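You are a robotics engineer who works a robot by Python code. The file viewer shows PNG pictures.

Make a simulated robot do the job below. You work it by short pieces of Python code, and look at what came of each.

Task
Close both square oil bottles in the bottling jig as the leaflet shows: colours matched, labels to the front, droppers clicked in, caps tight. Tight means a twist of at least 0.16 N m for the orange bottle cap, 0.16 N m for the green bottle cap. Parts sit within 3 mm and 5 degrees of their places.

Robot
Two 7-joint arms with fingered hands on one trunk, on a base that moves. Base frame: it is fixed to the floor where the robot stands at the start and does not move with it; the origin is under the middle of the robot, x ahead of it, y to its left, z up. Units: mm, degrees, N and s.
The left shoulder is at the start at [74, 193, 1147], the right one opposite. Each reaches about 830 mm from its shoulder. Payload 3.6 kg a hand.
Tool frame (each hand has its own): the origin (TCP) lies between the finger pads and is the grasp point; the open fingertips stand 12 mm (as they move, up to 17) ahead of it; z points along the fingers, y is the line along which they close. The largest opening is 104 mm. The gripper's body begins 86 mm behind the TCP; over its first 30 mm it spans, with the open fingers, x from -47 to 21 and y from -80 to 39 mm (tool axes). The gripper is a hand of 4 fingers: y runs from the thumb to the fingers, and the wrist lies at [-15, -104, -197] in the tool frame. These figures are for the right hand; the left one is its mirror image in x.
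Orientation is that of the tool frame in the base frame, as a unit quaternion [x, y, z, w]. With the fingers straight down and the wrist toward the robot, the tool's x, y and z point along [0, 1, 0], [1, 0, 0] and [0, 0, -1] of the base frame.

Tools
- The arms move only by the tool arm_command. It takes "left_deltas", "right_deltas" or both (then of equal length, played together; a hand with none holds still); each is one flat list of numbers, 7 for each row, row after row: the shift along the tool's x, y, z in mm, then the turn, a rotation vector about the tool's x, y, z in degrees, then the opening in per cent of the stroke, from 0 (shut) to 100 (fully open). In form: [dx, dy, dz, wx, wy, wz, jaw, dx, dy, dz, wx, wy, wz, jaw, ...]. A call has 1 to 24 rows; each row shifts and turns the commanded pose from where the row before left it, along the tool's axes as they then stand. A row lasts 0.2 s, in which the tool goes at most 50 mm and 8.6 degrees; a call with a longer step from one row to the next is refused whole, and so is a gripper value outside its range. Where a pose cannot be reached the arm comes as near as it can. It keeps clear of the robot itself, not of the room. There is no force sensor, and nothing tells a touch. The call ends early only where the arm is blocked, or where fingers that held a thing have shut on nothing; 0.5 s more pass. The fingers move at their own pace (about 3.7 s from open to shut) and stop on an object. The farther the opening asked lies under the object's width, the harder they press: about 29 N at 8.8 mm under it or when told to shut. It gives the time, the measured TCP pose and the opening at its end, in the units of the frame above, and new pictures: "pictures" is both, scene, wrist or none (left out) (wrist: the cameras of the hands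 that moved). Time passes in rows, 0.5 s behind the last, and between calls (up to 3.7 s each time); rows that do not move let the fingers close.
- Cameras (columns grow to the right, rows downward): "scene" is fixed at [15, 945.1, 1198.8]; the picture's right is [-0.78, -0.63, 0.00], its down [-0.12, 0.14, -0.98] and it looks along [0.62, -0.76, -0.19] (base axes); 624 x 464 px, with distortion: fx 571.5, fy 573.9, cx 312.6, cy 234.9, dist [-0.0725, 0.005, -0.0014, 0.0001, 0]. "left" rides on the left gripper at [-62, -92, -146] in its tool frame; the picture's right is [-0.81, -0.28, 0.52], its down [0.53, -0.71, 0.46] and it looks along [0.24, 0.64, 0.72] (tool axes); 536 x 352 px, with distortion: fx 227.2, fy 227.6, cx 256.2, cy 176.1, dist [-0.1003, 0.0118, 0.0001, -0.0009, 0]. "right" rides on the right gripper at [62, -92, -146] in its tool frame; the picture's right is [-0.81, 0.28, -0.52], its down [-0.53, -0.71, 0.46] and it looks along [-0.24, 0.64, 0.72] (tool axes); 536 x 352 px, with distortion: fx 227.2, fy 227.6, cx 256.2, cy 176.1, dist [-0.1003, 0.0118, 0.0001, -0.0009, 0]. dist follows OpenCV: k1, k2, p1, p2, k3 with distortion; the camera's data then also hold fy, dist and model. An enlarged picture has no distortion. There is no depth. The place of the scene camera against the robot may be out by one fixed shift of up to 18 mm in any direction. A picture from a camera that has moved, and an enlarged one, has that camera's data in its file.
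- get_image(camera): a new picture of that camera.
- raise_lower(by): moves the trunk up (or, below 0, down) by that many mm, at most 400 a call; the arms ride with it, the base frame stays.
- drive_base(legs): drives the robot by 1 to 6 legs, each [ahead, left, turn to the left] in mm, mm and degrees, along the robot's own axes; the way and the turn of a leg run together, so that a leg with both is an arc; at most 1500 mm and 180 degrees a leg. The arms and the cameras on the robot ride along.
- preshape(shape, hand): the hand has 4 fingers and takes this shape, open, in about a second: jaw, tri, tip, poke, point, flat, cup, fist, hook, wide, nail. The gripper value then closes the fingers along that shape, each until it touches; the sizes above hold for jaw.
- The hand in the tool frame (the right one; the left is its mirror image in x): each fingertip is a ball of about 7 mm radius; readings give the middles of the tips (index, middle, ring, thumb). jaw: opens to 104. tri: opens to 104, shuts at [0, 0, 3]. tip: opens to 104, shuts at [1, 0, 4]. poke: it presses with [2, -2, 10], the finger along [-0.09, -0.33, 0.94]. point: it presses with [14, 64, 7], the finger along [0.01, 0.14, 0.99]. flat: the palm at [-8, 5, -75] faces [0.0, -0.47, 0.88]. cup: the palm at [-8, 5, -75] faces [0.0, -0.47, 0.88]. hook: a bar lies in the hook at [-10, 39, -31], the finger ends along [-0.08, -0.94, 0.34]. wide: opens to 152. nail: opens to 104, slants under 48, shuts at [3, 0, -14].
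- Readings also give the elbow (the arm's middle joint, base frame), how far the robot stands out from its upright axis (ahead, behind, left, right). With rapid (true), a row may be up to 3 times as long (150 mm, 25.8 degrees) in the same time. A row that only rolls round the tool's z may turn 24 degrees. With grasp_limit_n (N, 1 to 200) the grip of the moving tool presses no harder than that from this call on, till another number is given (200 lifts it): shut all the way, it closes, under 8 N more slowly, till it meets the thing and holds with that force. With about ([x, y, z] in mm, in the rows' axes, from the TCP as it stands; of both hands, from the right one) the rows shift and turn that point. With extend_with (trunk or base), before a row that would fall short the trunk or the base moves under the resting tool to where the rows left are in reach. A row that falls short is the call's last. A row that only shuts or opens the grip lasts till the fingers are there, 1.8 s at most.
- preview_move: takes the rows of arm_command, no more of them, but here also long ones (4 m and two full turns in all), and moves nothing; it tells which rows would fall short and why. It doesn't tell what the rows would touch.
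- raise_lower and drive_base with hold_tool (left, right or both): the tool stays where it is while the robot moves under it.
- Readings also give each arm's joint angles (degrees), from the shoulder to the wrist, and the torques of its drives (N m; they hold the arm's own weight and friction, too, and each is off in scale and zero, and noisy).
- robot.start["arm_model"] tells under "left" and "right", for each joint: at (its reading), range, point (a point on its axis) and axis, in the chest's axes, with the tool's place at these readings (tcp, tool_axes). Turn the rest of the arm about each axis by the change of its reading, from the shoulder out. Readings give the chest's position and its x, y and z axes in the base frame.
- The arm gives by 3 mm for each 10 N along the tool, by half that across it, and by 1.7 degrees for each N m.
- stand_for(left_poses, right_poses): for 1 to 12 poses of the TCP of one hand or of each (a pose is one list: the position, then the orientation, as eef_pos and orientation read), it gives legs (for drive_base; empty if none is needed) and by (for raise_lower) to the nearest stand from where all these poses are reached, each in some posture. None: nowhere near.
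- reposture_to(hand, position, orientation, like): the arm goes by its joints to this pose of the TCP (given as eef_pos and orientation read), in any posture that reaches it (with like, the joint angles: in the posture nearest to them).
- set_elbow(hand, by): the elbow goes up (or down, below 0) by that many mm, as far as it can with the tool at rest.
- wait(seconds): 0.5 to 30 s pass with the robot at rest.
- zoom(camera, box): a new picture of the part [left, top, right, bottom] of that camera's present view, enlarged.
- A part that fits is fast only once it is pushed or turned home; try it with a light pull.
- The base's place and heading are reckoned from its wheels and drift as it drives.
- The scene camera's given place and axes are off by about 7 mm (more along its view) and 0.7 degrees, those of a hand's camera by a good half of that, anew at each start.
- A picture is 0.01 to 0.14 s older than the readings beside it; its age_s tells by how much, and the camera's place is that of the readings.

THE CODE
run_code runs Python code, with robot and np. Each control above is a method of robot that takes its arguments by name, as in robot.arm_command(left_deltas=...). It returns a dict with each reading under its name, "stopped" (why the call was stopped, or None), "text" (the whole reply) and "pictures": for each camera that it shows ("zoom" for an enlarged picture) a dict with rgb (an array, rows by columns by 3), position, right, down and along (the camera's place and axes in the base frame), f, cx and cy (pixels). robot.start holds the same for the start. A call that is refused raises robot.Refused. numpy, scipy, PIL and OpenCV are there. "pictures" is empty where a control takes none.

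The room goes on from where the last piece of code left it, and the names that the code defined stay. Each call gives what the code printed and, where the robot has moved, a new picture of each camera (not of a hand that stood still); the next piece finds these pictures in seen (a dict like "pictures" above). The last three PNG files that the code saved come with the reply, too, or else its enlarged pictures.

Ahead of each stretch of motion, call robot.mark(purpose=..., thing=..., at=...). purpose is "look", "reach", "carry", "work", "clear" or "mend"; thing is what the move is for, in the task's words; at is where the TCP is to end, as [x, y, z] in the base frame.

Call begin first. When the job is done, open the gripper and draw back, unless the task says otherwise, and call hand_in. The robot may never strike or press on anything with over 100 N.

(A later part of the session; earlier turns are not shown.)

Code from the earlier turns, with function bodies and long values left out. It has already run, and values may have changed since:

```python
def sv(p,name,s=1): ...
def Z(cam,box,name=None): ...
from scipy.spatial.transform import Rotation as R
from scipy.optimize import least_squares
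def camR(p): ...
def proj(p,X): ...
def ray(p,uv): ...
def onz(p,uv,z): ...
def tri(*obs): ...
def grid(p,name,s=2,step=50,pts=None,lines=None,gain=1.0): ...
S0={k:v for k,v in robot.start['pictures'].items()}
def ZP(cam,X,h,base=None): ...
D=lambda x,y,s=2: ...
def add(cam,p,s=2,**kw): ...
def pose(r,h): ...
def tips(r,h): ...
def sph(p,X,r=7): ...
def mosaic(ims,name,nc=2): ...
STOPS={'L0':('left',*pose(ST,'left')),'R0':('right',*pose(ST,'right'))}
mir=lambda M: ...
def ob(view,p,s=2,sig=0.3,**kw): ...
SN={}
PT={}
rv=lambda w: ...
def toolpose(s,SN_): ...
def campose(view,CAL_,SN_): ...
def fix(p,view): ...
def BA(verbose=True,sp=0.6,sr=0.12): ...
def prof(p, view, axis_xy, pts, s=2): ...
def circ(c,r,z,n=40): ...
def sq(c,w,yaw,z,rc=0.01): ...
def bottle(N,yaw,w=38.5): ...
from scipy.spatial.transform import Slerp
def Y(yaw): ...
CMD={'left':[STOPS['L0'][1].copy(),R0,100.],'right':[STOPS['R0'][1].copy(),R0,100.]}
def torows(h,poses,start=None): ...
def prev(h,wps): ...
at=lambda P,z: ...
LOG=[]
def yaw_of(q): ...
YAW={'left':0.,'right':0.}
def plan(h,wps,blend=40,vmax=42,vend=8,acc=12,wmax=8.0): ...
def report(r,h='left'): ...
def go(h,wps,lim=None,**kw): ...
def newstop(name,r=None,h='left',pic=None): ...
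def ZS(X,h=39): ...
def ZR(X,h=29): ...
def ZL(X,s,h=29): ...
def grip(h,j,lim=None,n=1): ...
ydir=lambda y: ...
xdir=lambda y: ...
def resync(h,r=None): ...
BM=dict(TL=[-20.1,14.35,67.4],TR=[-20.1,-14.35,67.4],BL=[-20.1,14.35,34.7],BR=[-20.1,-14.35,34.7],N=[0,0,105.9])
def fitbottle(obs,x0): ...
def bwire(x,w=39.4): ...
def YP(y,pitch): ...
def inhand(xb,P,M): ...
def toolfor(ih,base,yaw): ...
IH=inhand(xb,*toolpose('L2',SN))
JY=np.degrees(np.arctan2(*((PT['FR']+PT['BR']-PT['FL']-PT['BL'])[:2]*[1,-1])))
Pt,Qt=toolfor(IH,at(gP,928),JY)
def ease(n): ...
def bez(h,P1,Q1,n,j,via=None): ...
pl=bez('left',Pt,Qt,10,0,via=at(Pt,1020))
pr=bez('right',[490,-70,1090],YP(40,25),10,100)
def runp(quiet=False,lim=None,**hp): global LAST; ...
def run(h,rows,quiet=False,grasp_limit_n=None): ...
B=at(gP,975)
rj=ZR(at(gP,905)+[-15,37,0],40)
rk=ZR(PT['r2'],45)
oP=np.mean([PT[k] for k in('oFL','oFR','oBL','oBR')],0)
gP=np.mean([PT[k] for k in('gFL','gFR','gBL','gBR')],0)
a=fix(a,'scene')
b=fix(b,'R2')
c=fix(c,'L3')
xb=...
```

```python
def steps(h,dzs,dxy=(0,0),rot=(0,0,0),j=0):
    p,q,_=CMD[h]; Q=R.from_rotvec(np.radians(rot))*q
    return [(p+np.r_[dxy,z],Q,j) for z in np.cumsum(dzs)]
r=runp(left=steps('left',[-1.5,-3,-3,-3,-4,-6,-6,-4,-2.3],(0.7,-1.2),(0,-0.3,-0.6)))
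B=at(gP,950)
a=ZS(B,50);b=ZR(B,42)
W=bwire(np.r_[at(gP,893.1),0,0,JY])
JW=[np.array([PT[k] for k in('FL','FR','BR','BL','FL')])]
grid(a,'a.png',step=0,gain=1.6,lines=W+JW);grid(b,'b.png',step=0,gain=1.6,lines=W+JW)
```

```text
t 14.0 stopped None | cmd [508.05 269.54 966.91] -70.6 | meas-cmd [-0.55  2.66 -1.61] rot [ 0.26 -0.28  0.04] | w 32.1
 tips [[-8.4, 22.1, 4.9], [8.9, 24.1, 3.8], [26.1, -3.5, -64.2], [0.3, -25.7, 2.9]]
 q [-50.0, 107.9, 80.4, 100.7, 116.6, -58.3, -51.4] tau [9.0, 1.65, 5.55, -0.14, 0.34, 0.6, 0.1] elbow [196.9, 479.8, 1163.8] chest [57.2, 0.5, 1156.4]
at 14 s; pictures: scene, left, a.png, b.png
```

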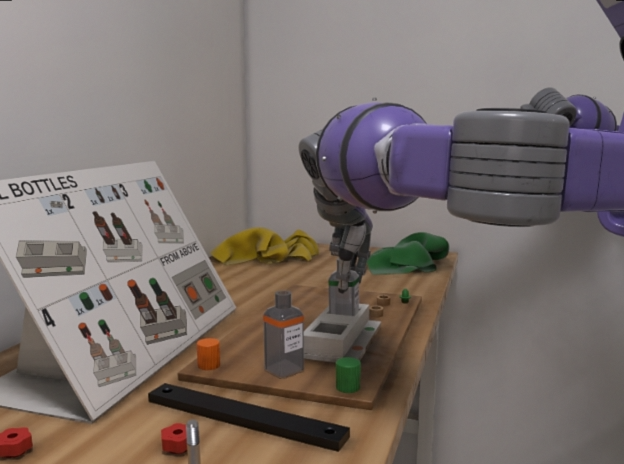

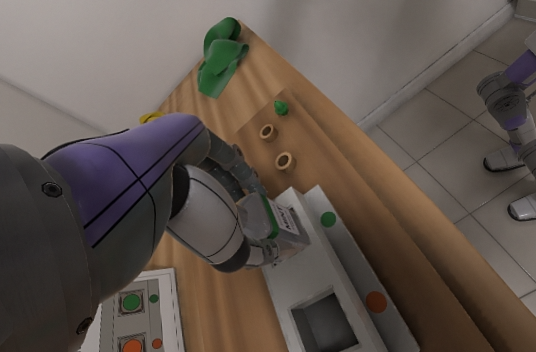

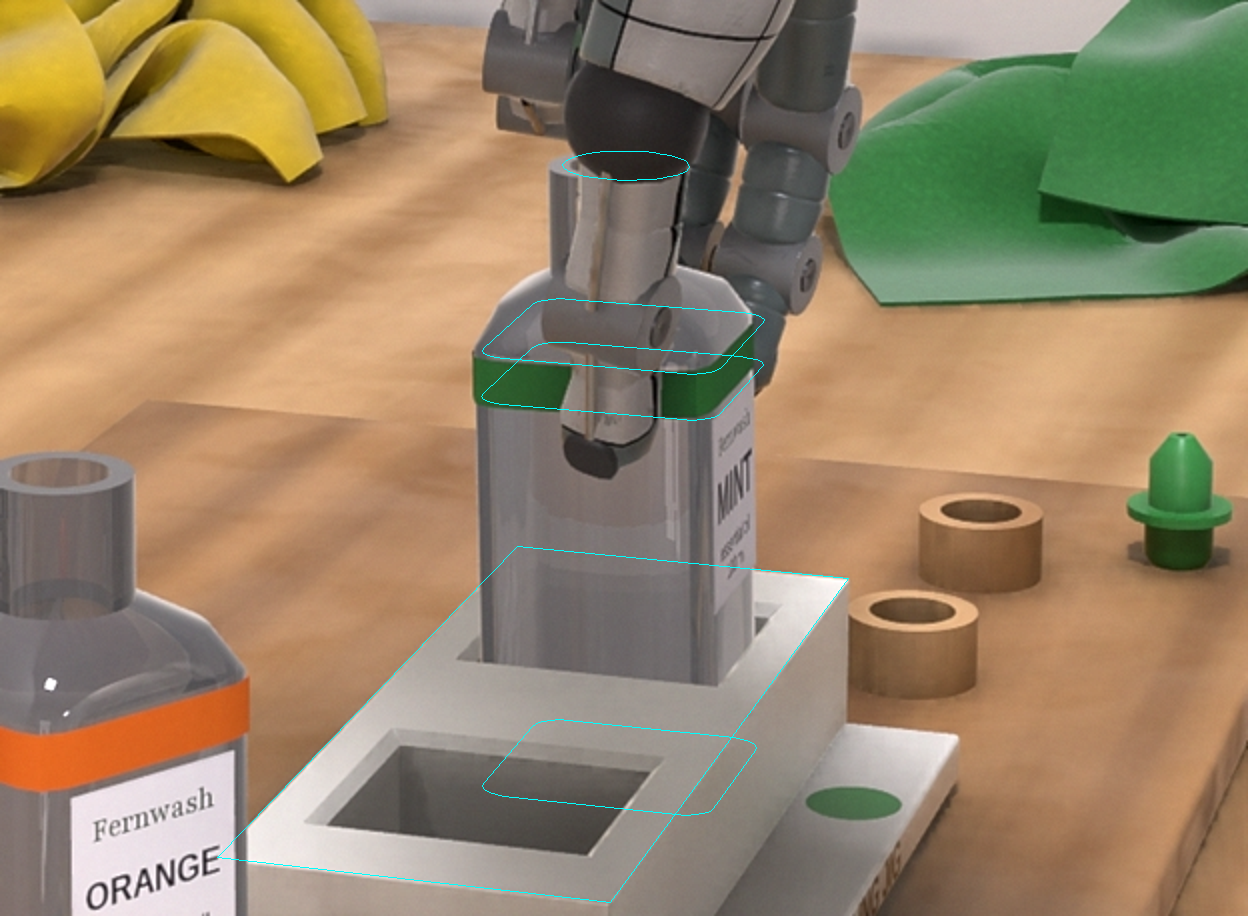

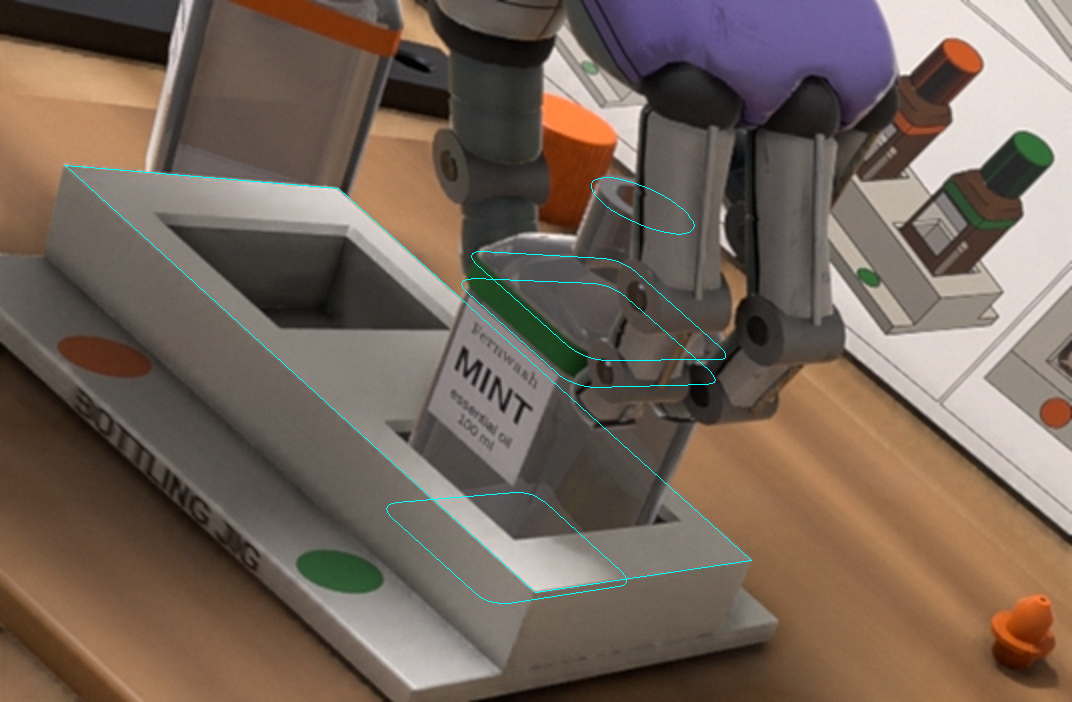

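```python
def go(h,wps,lim=None,tilt=None,dry=False,pre=[],post=[],**kw):
    """like plan, but fades the present tilt out (and an end tilt in)"""
    rows=plan(h,wps,**kw); t0=(Y(YAW[h]).inv()*CMD[h][1]).as_rotvec(); n=len(rows)
    t1=np.zeros(3) if tilt is None else (Y(wps[-1][1]).inv()*tilt).as_rotvec()
    f=np.clip((np.arange(1,n+1)/n-0.2)/0.6,0,1)
    ps=pre+[(p,Y(y)*R.from_rotvec(t0*(1-a)+t1*a),j) for (p,y,j),a in zip(rows,f)]+post
    if dry:
        k=ps if len(ps)<=24 else [ps[i] for i in np.linspace(0,len(ps)-1,24).round().astype(int)]
        t=robot.preview_move(**{h+'_deltas':torows(h,k)})['text'].split('\n')[0]; print(len(ps),t); return t.startswith('every')
    return runp(lim=lim,**{h:ps})
def gog(h,wps,**kw):
    assert go(h,wps,dry=True,**kw); return go(h,wps,**kw)
P0=CMD['left'][0].copy()
robot.mark(purpose='clear',thing='green bottle',at=at(P0,1050).tolist())
r=runp(left=steps('left',[0],j=58))
G=at(PT['oN'],948)-0.8*ydir(-10.3)
robot.mark(purpose='reach',thing='orange bottle',at=G.tolist())
r=gog('left',[(at(P0,1058),-70,58),(at(G,1055),-10.3,58),(G,-10.3,58)],blend=35)
newstop('L4'); T=tips(LAST,'left')
a=ZS(G,50);b=ZR(at(oP,960),50)
for p,n in((a,'a'),(b,'b')): grid(p,n+'.png',step=0,gain=1.6,lines=[sph(p,X) for X in T]+bwire(np.r_[at(PT['oN'],883),0,0,-10.3])+W)
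```

```text
t 15.4 stopped None | cmd [508.05 269.54 966.91] -70.6 | meas-cmd [-0.55  2.76 -1.61] rot [ 0.37 -0.26  0.05] | w 62.1
 tips [[-9.4, 37.0, 4.8], [9.1, 37.3, 4.3], [24.6, -6.8, -56.9], [0.4, -38.5, 3.5]]
 q [-50.0, 107.9, 80.3, 100.8, 116.6, -58.3, -51.4] tau [8.44, 2.61, 5.79, -0.49, 0.36, 0.5, 0.17] elbow [196.9, 479.8, 1163.8] chest [57.1, 0.4, 1156.5]
16 every row is in reach
t 19.1 stopped None | cmd [491.   436.65 948.  ] -10.3 | meas-cmd [-0.9   0.55 -2.4 ] rot [ 0.12 -0.5   0.07] | w 61.8
 tips [[-7.9, 36.6, 4.0], [9.1, 37.3, 4.3], [25.0, -6.9, -56.6], [0.2, -37.7, 3.2]]
 q [-36.8, 89.4, 66.2, 103.3, 87.6, -52.2, 3.2] tau [5.36, 4.56, 5.82, 0.23, 0.05, 0.76, 0.12] elbow [101.0, 503.5, 1142.3] chest [57.0, 0.4, 1156.5]
L4 eef [490.1 437.2 945.6] from cam [489.82 435.1  945.73] rot diff [-0.1   0.04 -0.01]
at 19 s; pictures: scene, left, a.png, b.png
```

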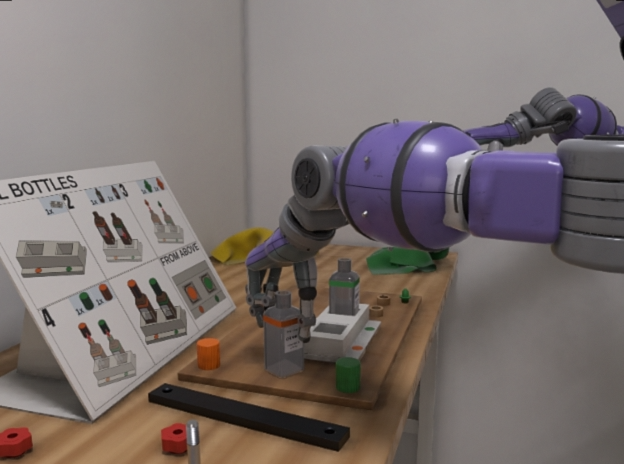

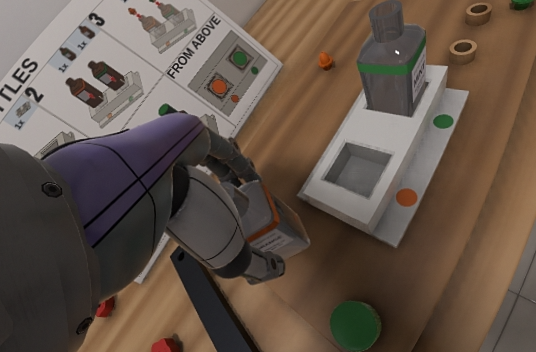

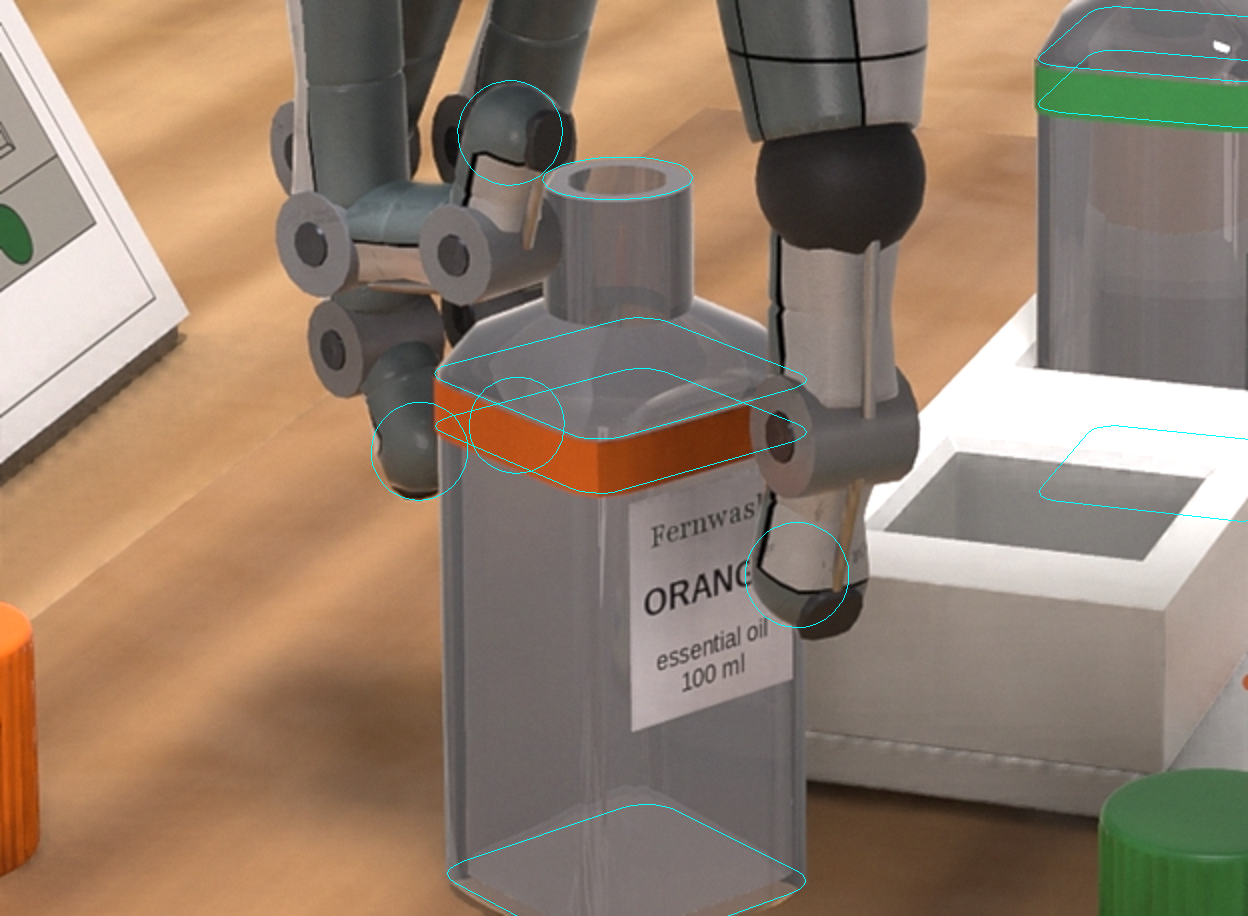

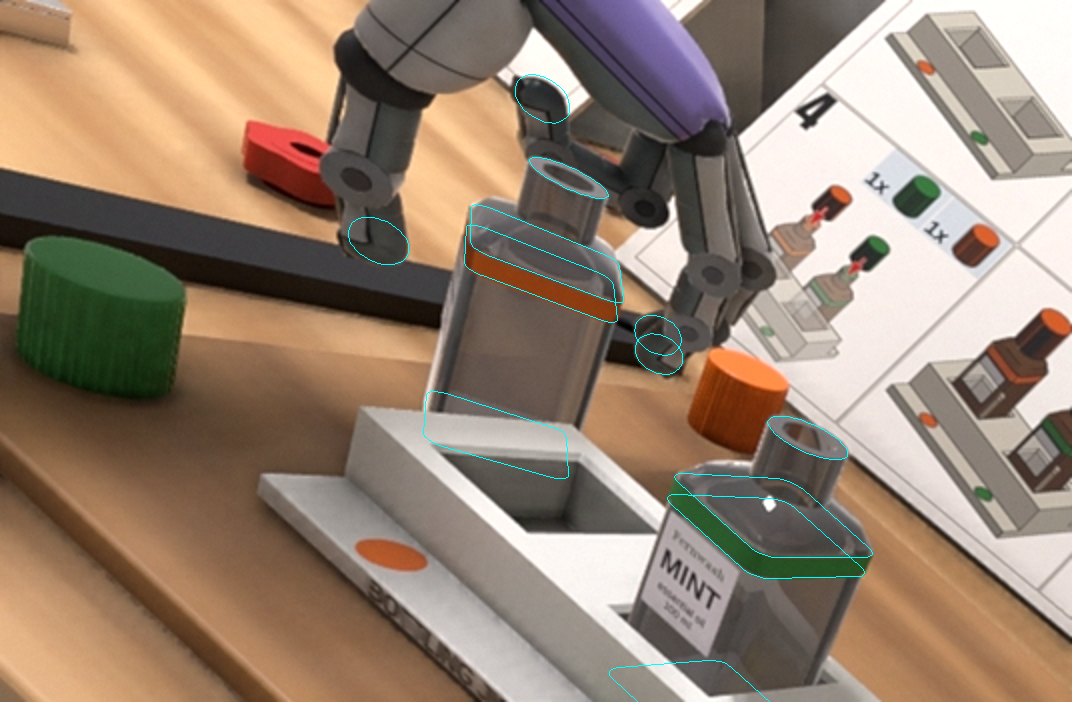

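```python
r=runp(left=steps('left',[0]*3,j=0),lim=14)
T=tips(LAST,'left')
a=ZS(G,50);b=ZR(G,30)
for p,n in((a,'a'),(b,'b')): grid(p,n+'.png',step=0,gain=1.6,lines=[sph(p,X) for X in T]+bwire(np.r_[at(PT['oN'],883),0,0,-10.3]))
```

```text
t 21.2 stopped None | cmd [491.   436.65 948.  ] -10.3 | meas-cmd [-0.5   0.45 -2.6 ] rot [ 0.04 -0.41  0.07] | w 34.2
 tips [[-8.1, 21.6, 4.1], [8.2, 22.2, 4.3], [24.8, -5.8, -63.0], [0.4, -27.6, 2.7]]
 q [-36.8, 89.4, 66.1, 103.2, 87.6, -52.2, 3.2] tau [5.74, 4.72, 5.86, 0.11, 0.02, 0.77, 0.13] elbow [101.0, 504.8, 1145.5] chest [57.1, 0.4, 1156.4]
at 21 s; pictures: scene, left, a.png, b.png
```

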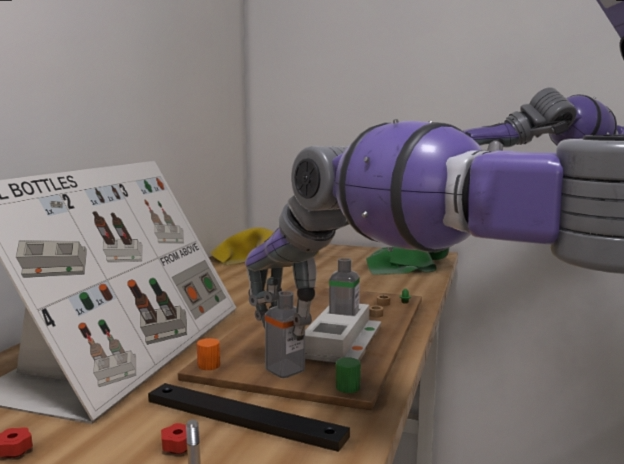

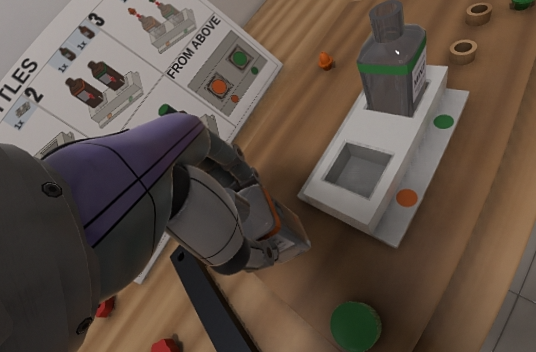

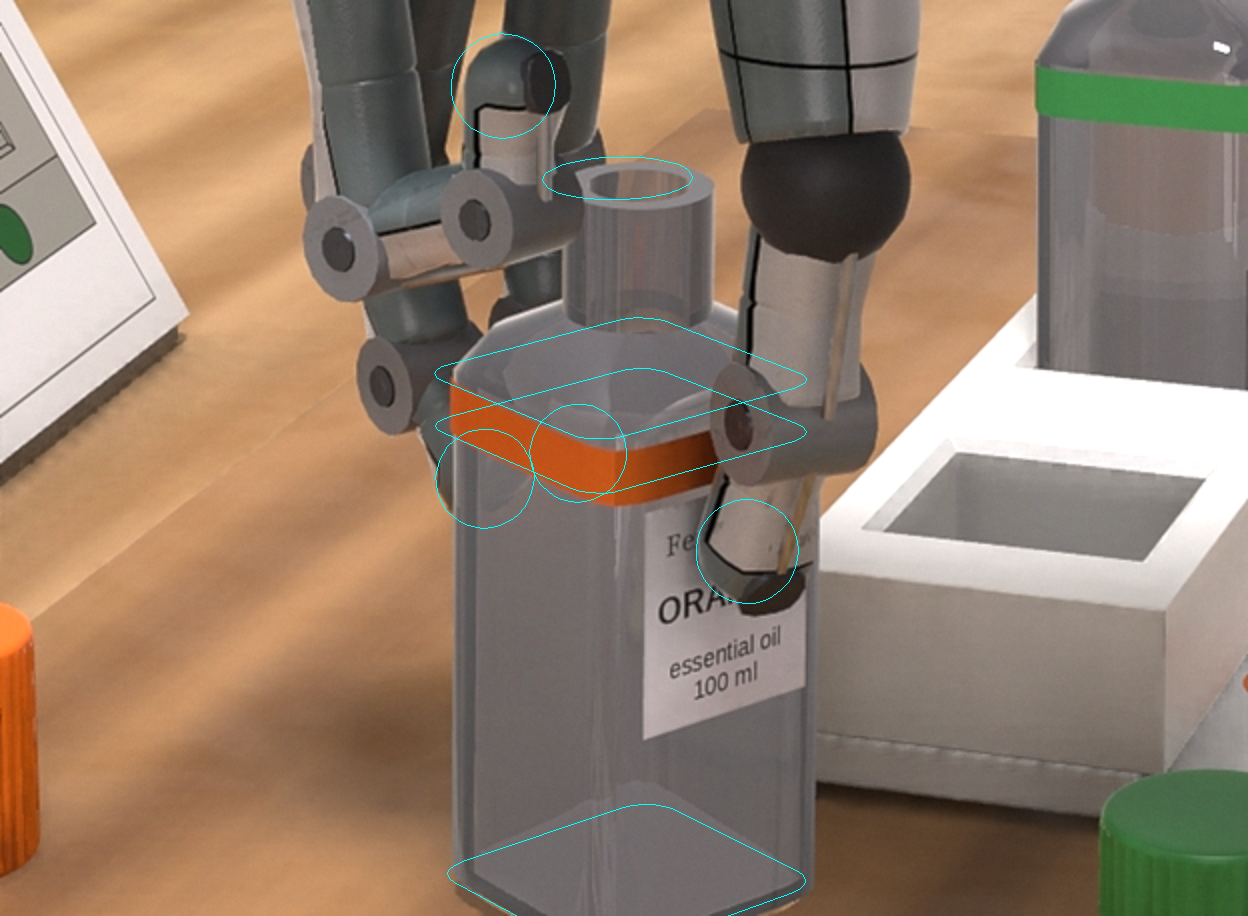

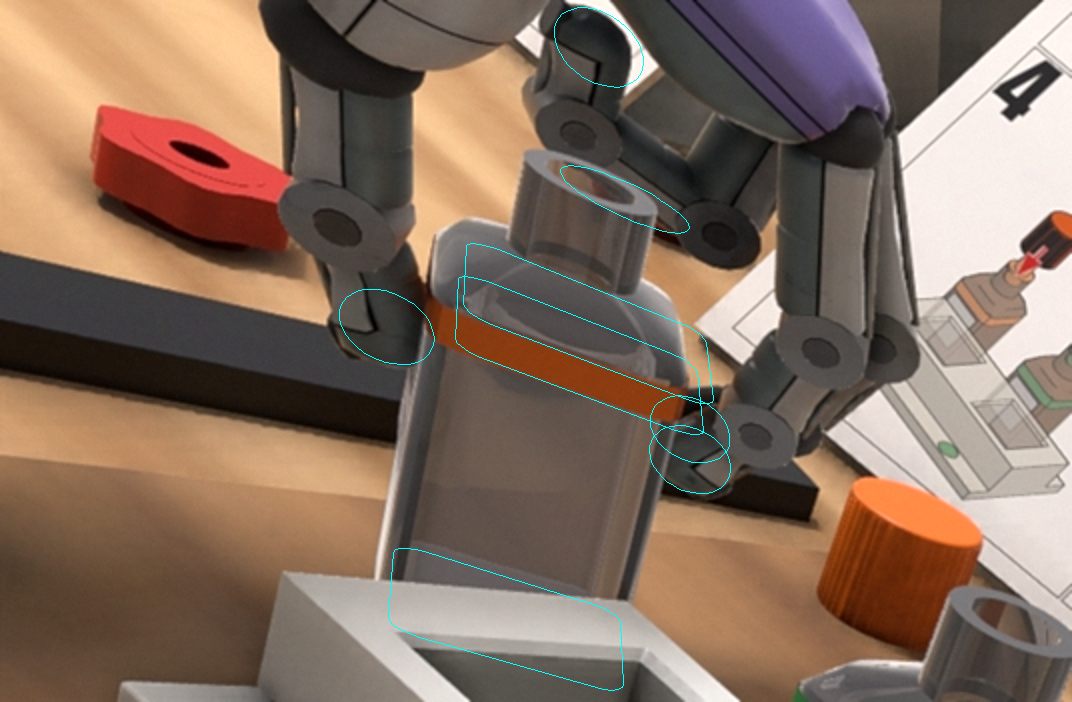

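```python
H=at(oP,994)+1.5*ydir(JY)
robot.mark(purpose='carry',thing='orange bottle',at=at(H,959).tolist())
r=gog('left',[(at(G,1010),-10.3,0),(at(H,1010),JY,0),(H,JY,0)],blend=[22,14],vmax=26,vend=5,acc=7)
newstop('L5')
B=at(oP,975)
a=ZS(B,55);b=ZR(B,34);c=ZL(at(oP,950),'L5',70)
grid(a,'a.png',gain=1.6)
mosaic([grid(b,None,gain=1.6),grid(c,None,gain=1.6)],'b.png',1)
```

```text
11 every row is in reach
t 23.7 stopped None | cmd [485.86 348.3  994.  ] 21.1 | meas-cmd [-0.06  1.3   0.8 ] rot [ 0.25 -0.45 -0.31] | w 34.1
 tips [[-8.1, 21.6, 4.1], [8.2, 22.2, 4.3], [24.3, -5.2, -65.8], [0.4, -27.6, 2.7]]
 q [-38.5, 99.2, 75.2, 123.3, 62.7, -77.3, 65.9] tau [6.8, 3.9, 6.09, -0.72, -0.66, 0.46, 0.11] elbow [147.5, 497.7, 1169.2] chest [57.6, 0.4, 1156.6]
L5 eef [485.8 349.6 994.8] from cam [486.79 347.79 995.02] rot diff [-0.01 -0.03  0.16]
at 24 s; pictures: scene, left, a.png, b.png
```

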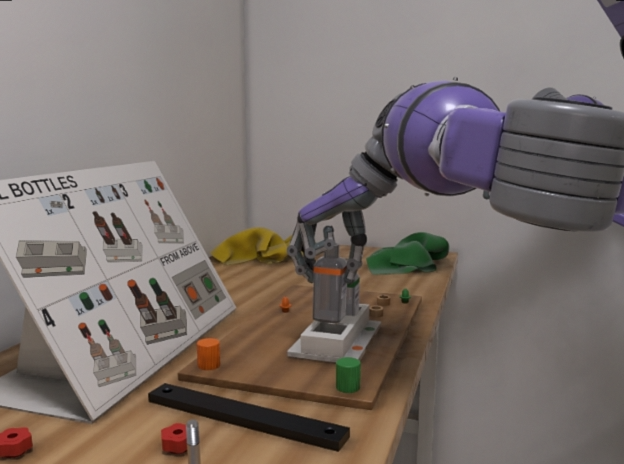

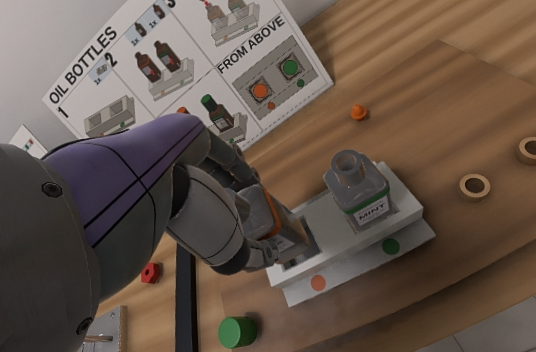

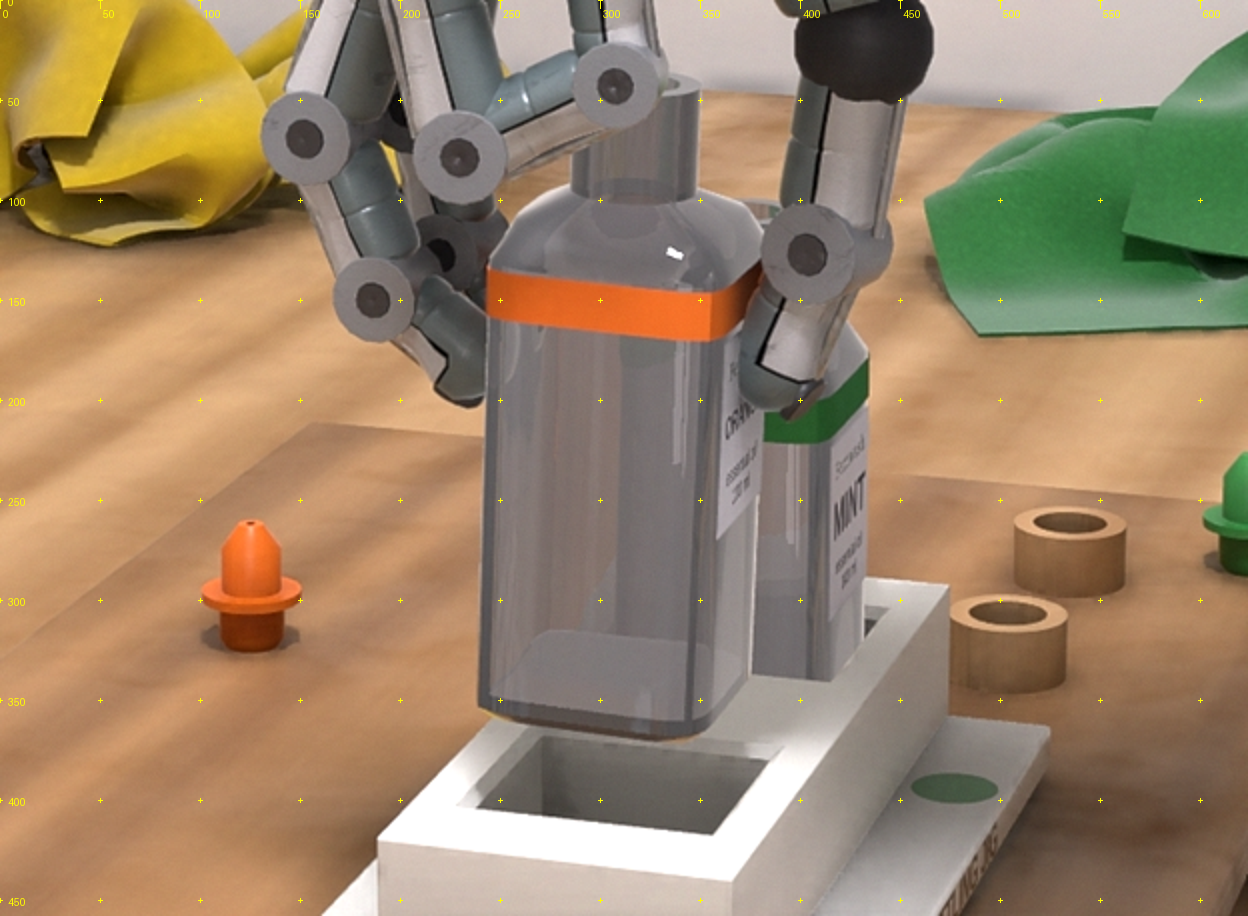

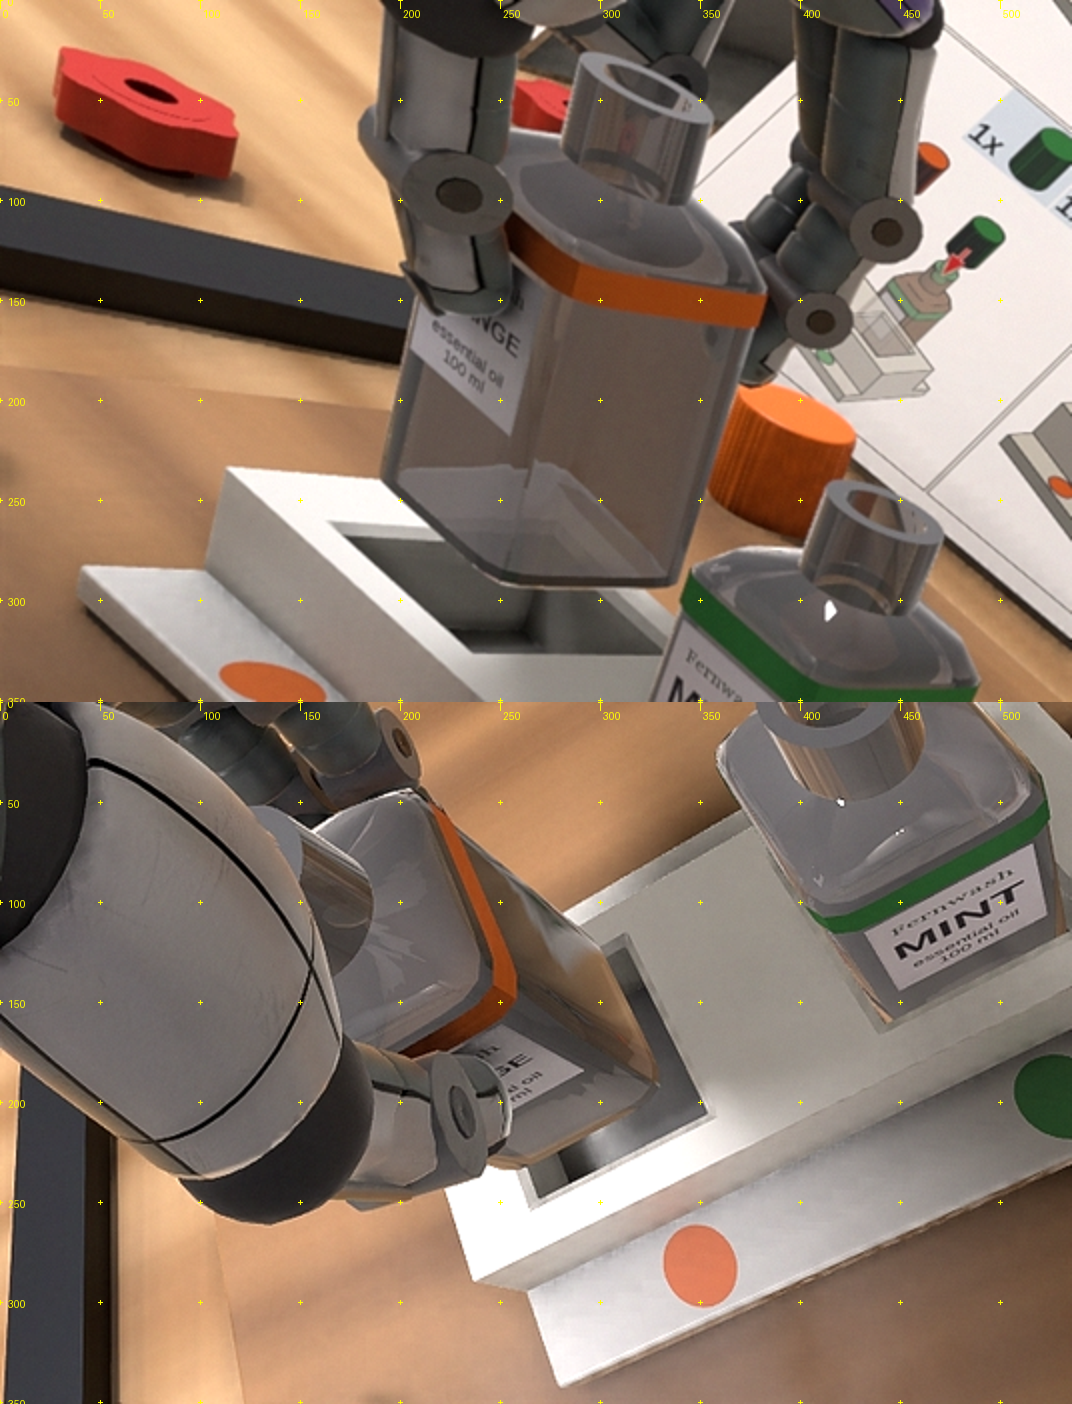

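```python
ob('scene',a,oD=(251,522)); ob('L5',c,od=(700,1265-702),FL=(473,1281-702),oFL=(530,1211-702),oFR=(718,1117-702),oBR=(629,931-702),gFL=(879,1034-702))
def fitbottle(obs,x0,sil=[]):
    def res(x):
        M=rv([x[3],x[4],0])@rv([0,0,x[5]]); r=[]
        for p,d in obs:
            for k,uv in d.items():
                X=x[:3]+M@BM[k]; o,dd=ray(p,D(*uv)); r+=list(np.cross(X-o,dd))
        for p,L in sil:
            for uv in L:
                o,dd=ray(p,D(*uv)); o=M.T@(o-x[:3]); dd=M.T@dd; n=np.array([dd[1],-dd[0]]); n/=np.linalg.norm(n)
                r+=[2*(abs(o[:2]@n)-((x[6]/2-4.5)*np.abs(n).sum()+4.5)),0,0]
        return np.array(r+[(x[6]-39.6)*.3,0,0])
    s=least_squares(res,np.r_[x0[:6],39.6]); print('bottle base',s.x[:3],'tilt',s.x[3:5],'yaw',s.x[5],'w',s.x[6],'res',np.linalg.norm(s.fun.reshape(-1,3),axis=1)); return s.x
BA(False)
oP=np.mean([PT[k] for k in('oFL','oFR','oBL','oBR')],0); gP=np.mean([PT[k] for k in('gFL','gFR','gBL','gBR')],0); print(oP,gP)
a=fix(a,'scene');b=fix(b,'R2');c=fix(c,'L5')
xb=fitbottle([(b,dict(BL=(412,349),BR=(509,437),N=(646,88))),(c,dict(BR=(584,1071-702))),(a,dict(N=(638,85),BL=(716,541)))],np.r_[at(oP,930),0,0,JY],
  [(a,[(486,330),(478,700),(758,500),(752,670)]),(b,[(405,365),(382,470),(755,335),(686,575)])])
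print('offset',xb[:3]-oP)
grid(a,'a.png',step=0,gain=1.6,lines=bwire(xb)); mosaic([grid(b,None,step=0,gain=1.6,lines=bwire(xb)),grid(c,None,step=0,gain=1.6,lines=bwire(xb))],'b.png',1)
```

```text
rms mm 0.3249719813698594 worst [('L0t', 'L0', np.float64(1.73)), ('R0t', 'R0', np.float64(1.51)), ('gFR', 'L2', np.float64(0.79)), ('R0m', 'scene', np.float64(0.76)), ('oFR', 'L0', np.float64(0.74)), ('L0r', 'L0', np.float64(0.73))]
scene [ 6.64 10.43 -0.88  0.18 -0.03 -0.04] +- [1.5  1.41 0.91 0.05 0.06 0.09]
left [ 0.98  2.55 -0.48  0.48 -0.35 -0.23] +- [0.54 0.53 0.51 0.12 0.12 0.1 ]
right [ 0.14  5.07 -4.57 -0.32 -0.21 -0.03] +- [0.62 0.55 0.62 0.1  0.1  0.11]
L3 [ 0.28  0.9   0.12  0.02 -0.02 -0.  ]
R2 [-0.07  0.14 -0.13 -0.04  0.02  0.02]
L4 [ 0. -0. -0. -0.  0.  0.]
L5 [-0.64 -0.17 -0.6  -0.03  0.02  0.07]
[484.7  347.93 918.97] [513.45 273.4  918.94]
bottle base [485.71 348.68 932.53] tilt [ 0.09 -2.03] yaw 21.468729373605687 w 39.30601793286723 res [0.32 0.67 0.27 0.61 0.3  0.21 0.1  0.61 0.5  0.22 0.16 0.34 0.34 0.55 0.09]
offset [ 1.01  0.75 13.56]
at 24 s; pictures: a.png, b.png
```

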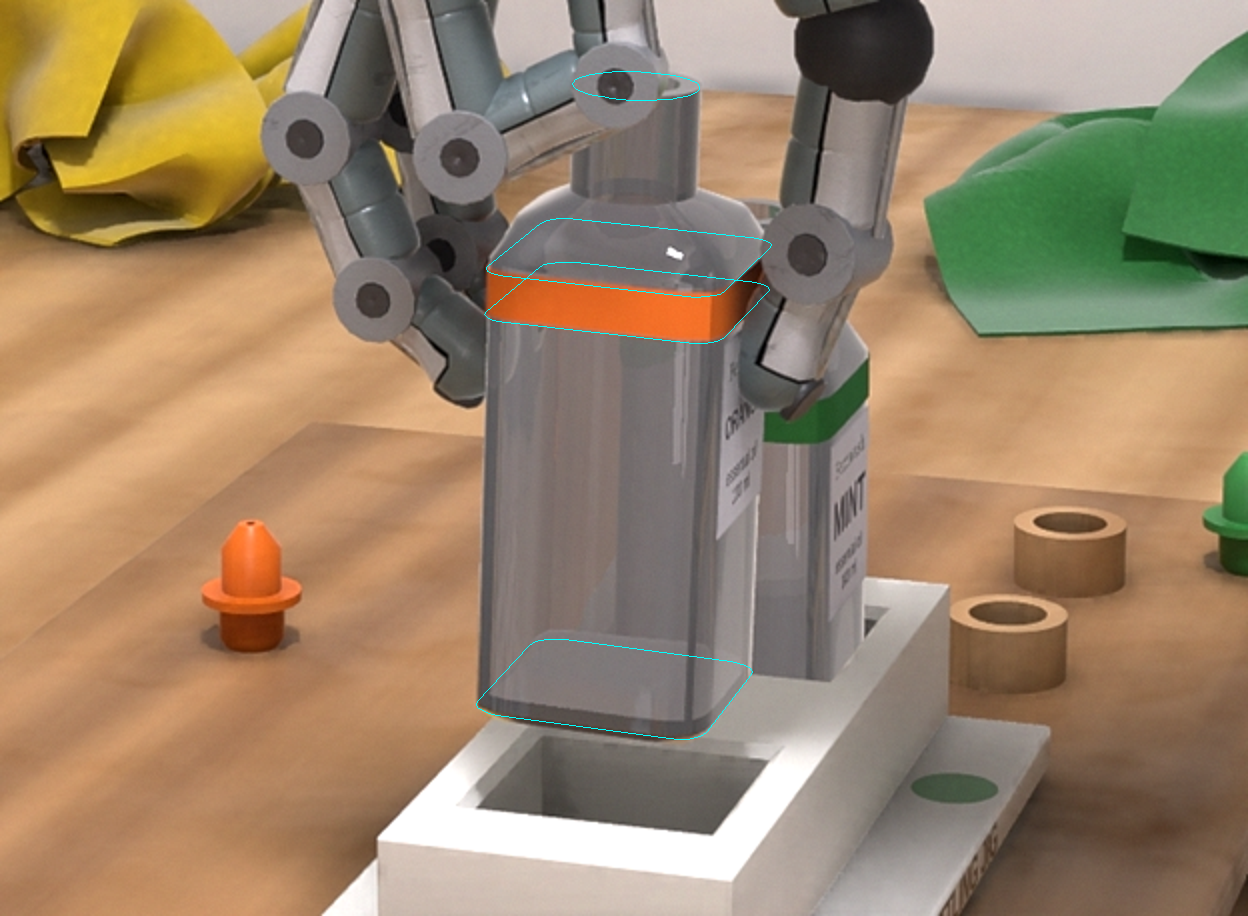

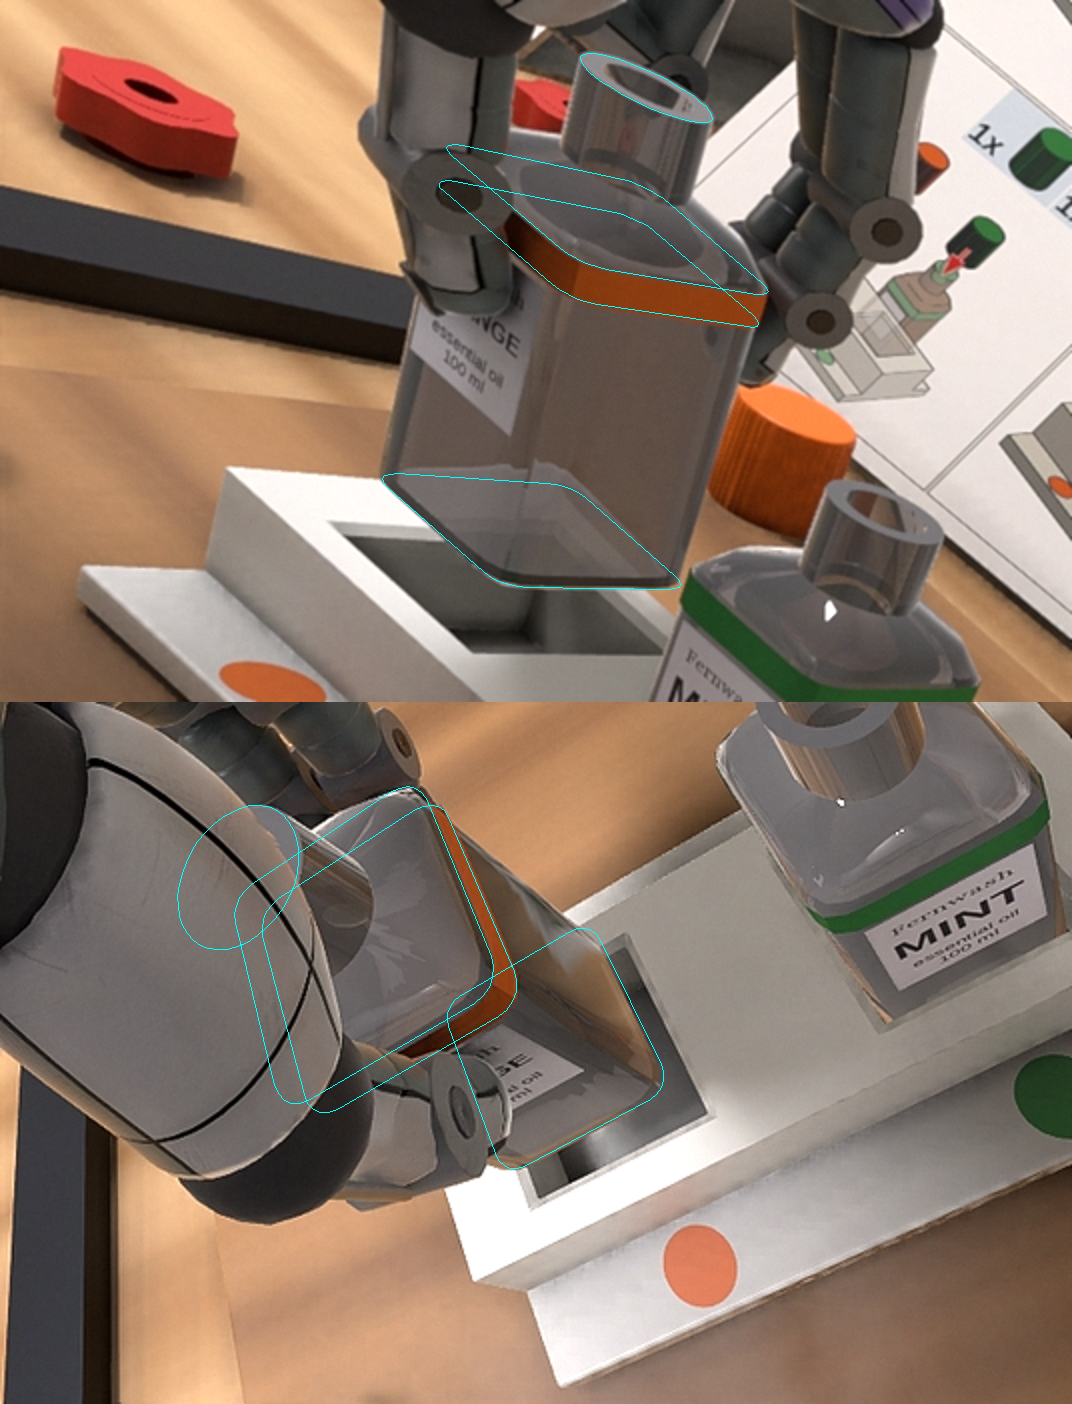

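```python
r=runp(left=steps('left',[-3,-5,-4,-3,-4,-6,-6,-5,-2.5],(1.15,-0.9),(-0.1,2.0,-0.3)))
B=at(oP,950)
a=ZS(B,55);b=ZR(B,42)
W2=bwire(np.r_[at(oP,893.1),0,0,JY]); JW=[np.array([PT[k] for k in('FL','FR','BR','BL','FL')])]
grid(a,'a.png',step=0,gain=1.6,lines=W2+JW);grid(b,'b.png',step=0,gain=1.6,lines=W2+JW)
```

```text
t 25.9 stopped None | cmd [487.01 347.4  955.5 ] 20.8 | meas-cmd [-0.01  0.5   0.9 ] rot [ 0.25 -0.16  0.15] | w 33.8
 tips [[-9.0, 21.7, 3.1], [8.2, 22.2, 4.3], [25.1, -4.4, -66.1], [0.4, -27.6, 2.7]]
 q [-41.5, 100.3, 71.3, 122.0, 59.9, -73.5, 67.9] tau [7.2, 3.0, 5.68, -1.03, -0.57, 0.41, 0.12] elbow [157.8, 496.1, 1163.7] chest [57.8, 0.2, 1156.6]
at 26 s; pictures: scene, left, a.png, b.png
```

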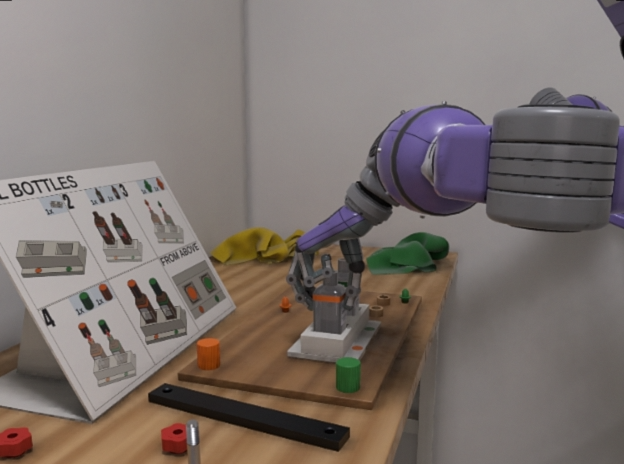

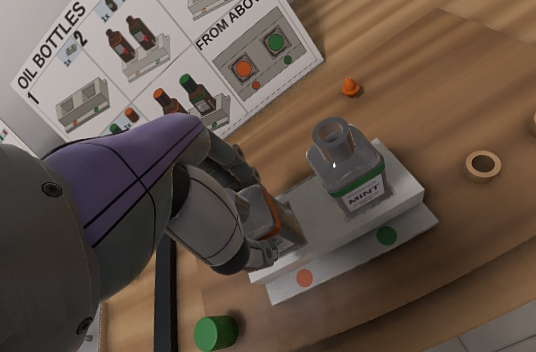

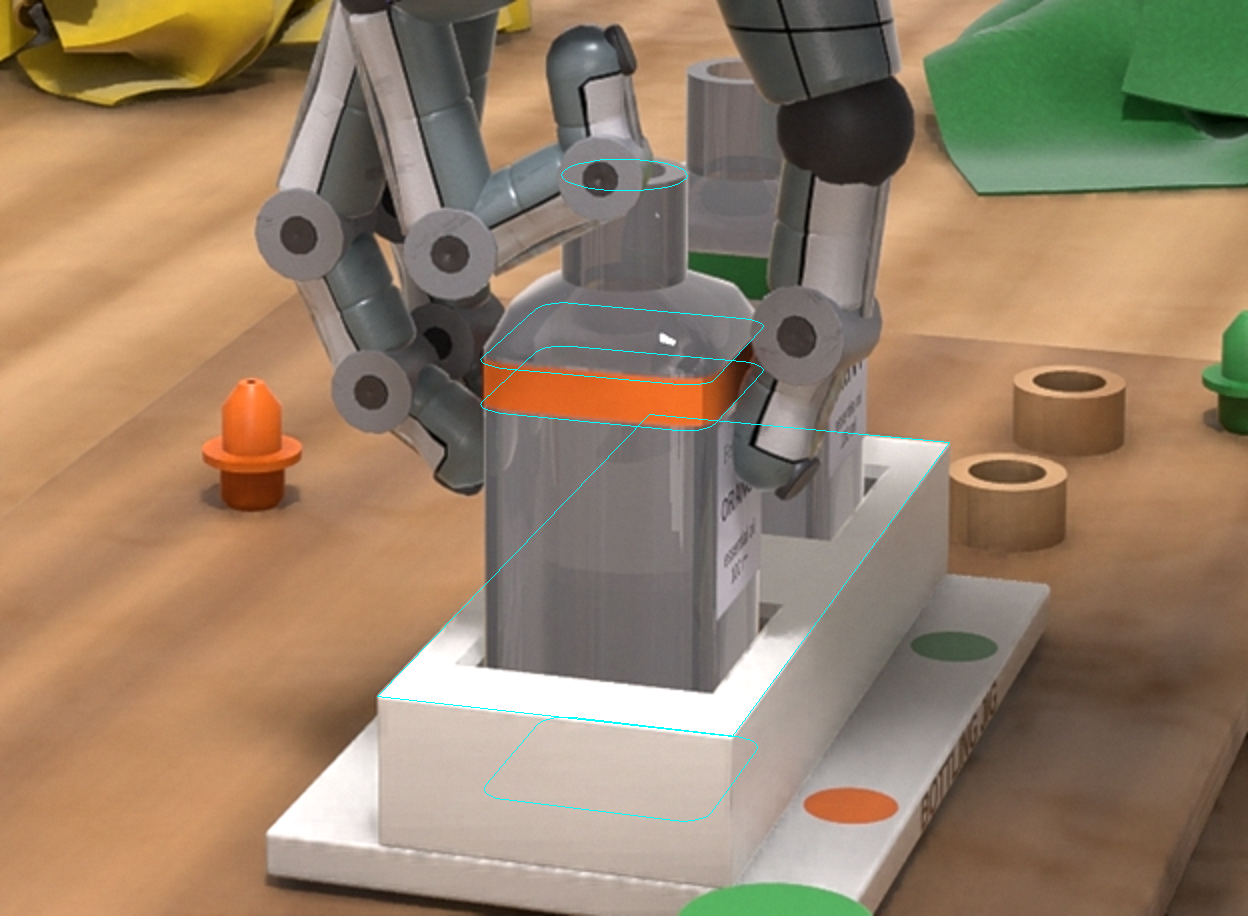

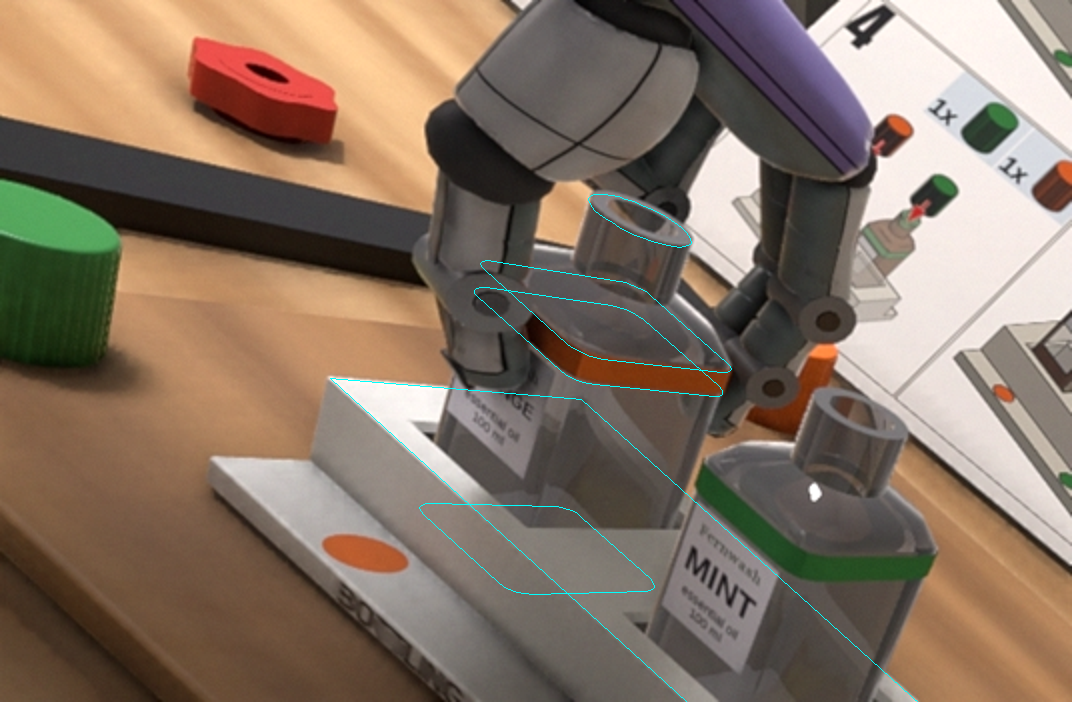

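```python
P0=CMD['left'][0].copy()
robot.mark(purpose='clear',thing='orange bottle',at=at(P0,1045).tolist())
r=runp(left=steps('left',[0],j=54),quiet=True)
yd=18
G=at(PT['oD'],905.8)-0.6*ydir(yd)
robot.mark(purpose='reach',thing='orange dropper',at=G.tolist())
r=gog('left',[(at(P0,1005),JY,54),(at(P0,1050),JY,54),(at(G,1020),yd,26),(at(G,913),yd,26)],blend=[5,30,55],vend=6)
newstop('L6'); T=tips(LAST,'left'); print(PT['oD'],T)
a=ZS(G,30);b=ZR(G,22);c=ZL(G,'L6',40)
def dwire(c,tilt=(0,0)):
    M=rv([tilt[0],tilt[1],0]); return [np.array(c)+circ([0,0],r_,z_)@M.T for r_,z_ in((5.9,0),(6.65,1.4),(10.3,9.9),(10.3,11.6),(6.15,20.2),(2.2,25.9))]
L=[sph(a,X) for X in T]
grid(a,'a.png',gain=1.6,lines=[sph(a,X) for X in T],pts=[PT['oD']])
mosaic([grid(p,None,gain=1.6,lines=[sph(p,X) for X in T],pts=[PT['oD']]) for p in(b,c)],'b.png',1)
na=ZS(at((oP+gP)/2,990),32); nb=ZR(at((oP+gP)/2,995),24); mosaic([grid(na,None,gain=1.6).crop((0,150,1248,700)),grid(nb,None,gain=1.6)],'c.png',1)
```

```text
13 every row is in reach
t 30.4 stopped None | cmd [650.87 255.38 913.  ] 18.0 | meas-cmd [ 1.63 -0.98  2.7 ] rot [0.23 0.12 0.39] | w 25.9
 tips [[-8.7, 21.2, 4.4], [8.8, 20.8, 4.3], [24.6, -7.4, -54.9], [-0.8, -21.9, 2.9]]
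 q [-52.7, 134.9, 71.8, 86.6, 60.5, -61.5, 71.2] tau [11.49, 1.19, 5.37, -1.44, -0.53, 0.33, 0.15] elbow [309.2, 393.6, 1170.1] chest [58.0, -0.6, 1157.1]
L6 eef [652.5 254.4 915.7] from cam [652.63 253.46 915.84] rot diff [ 0.06 -0.04 -0.19]
[651.44 255.56 909.2 ] [[675.35 252.85 911.25]
 [669.45 269.33 911.42]
 [637.83 275.19 970.71]
 [631.97 246.74 912.81]]
at 30 s; pictures: scene, left, a.png, b.png, c.png
```

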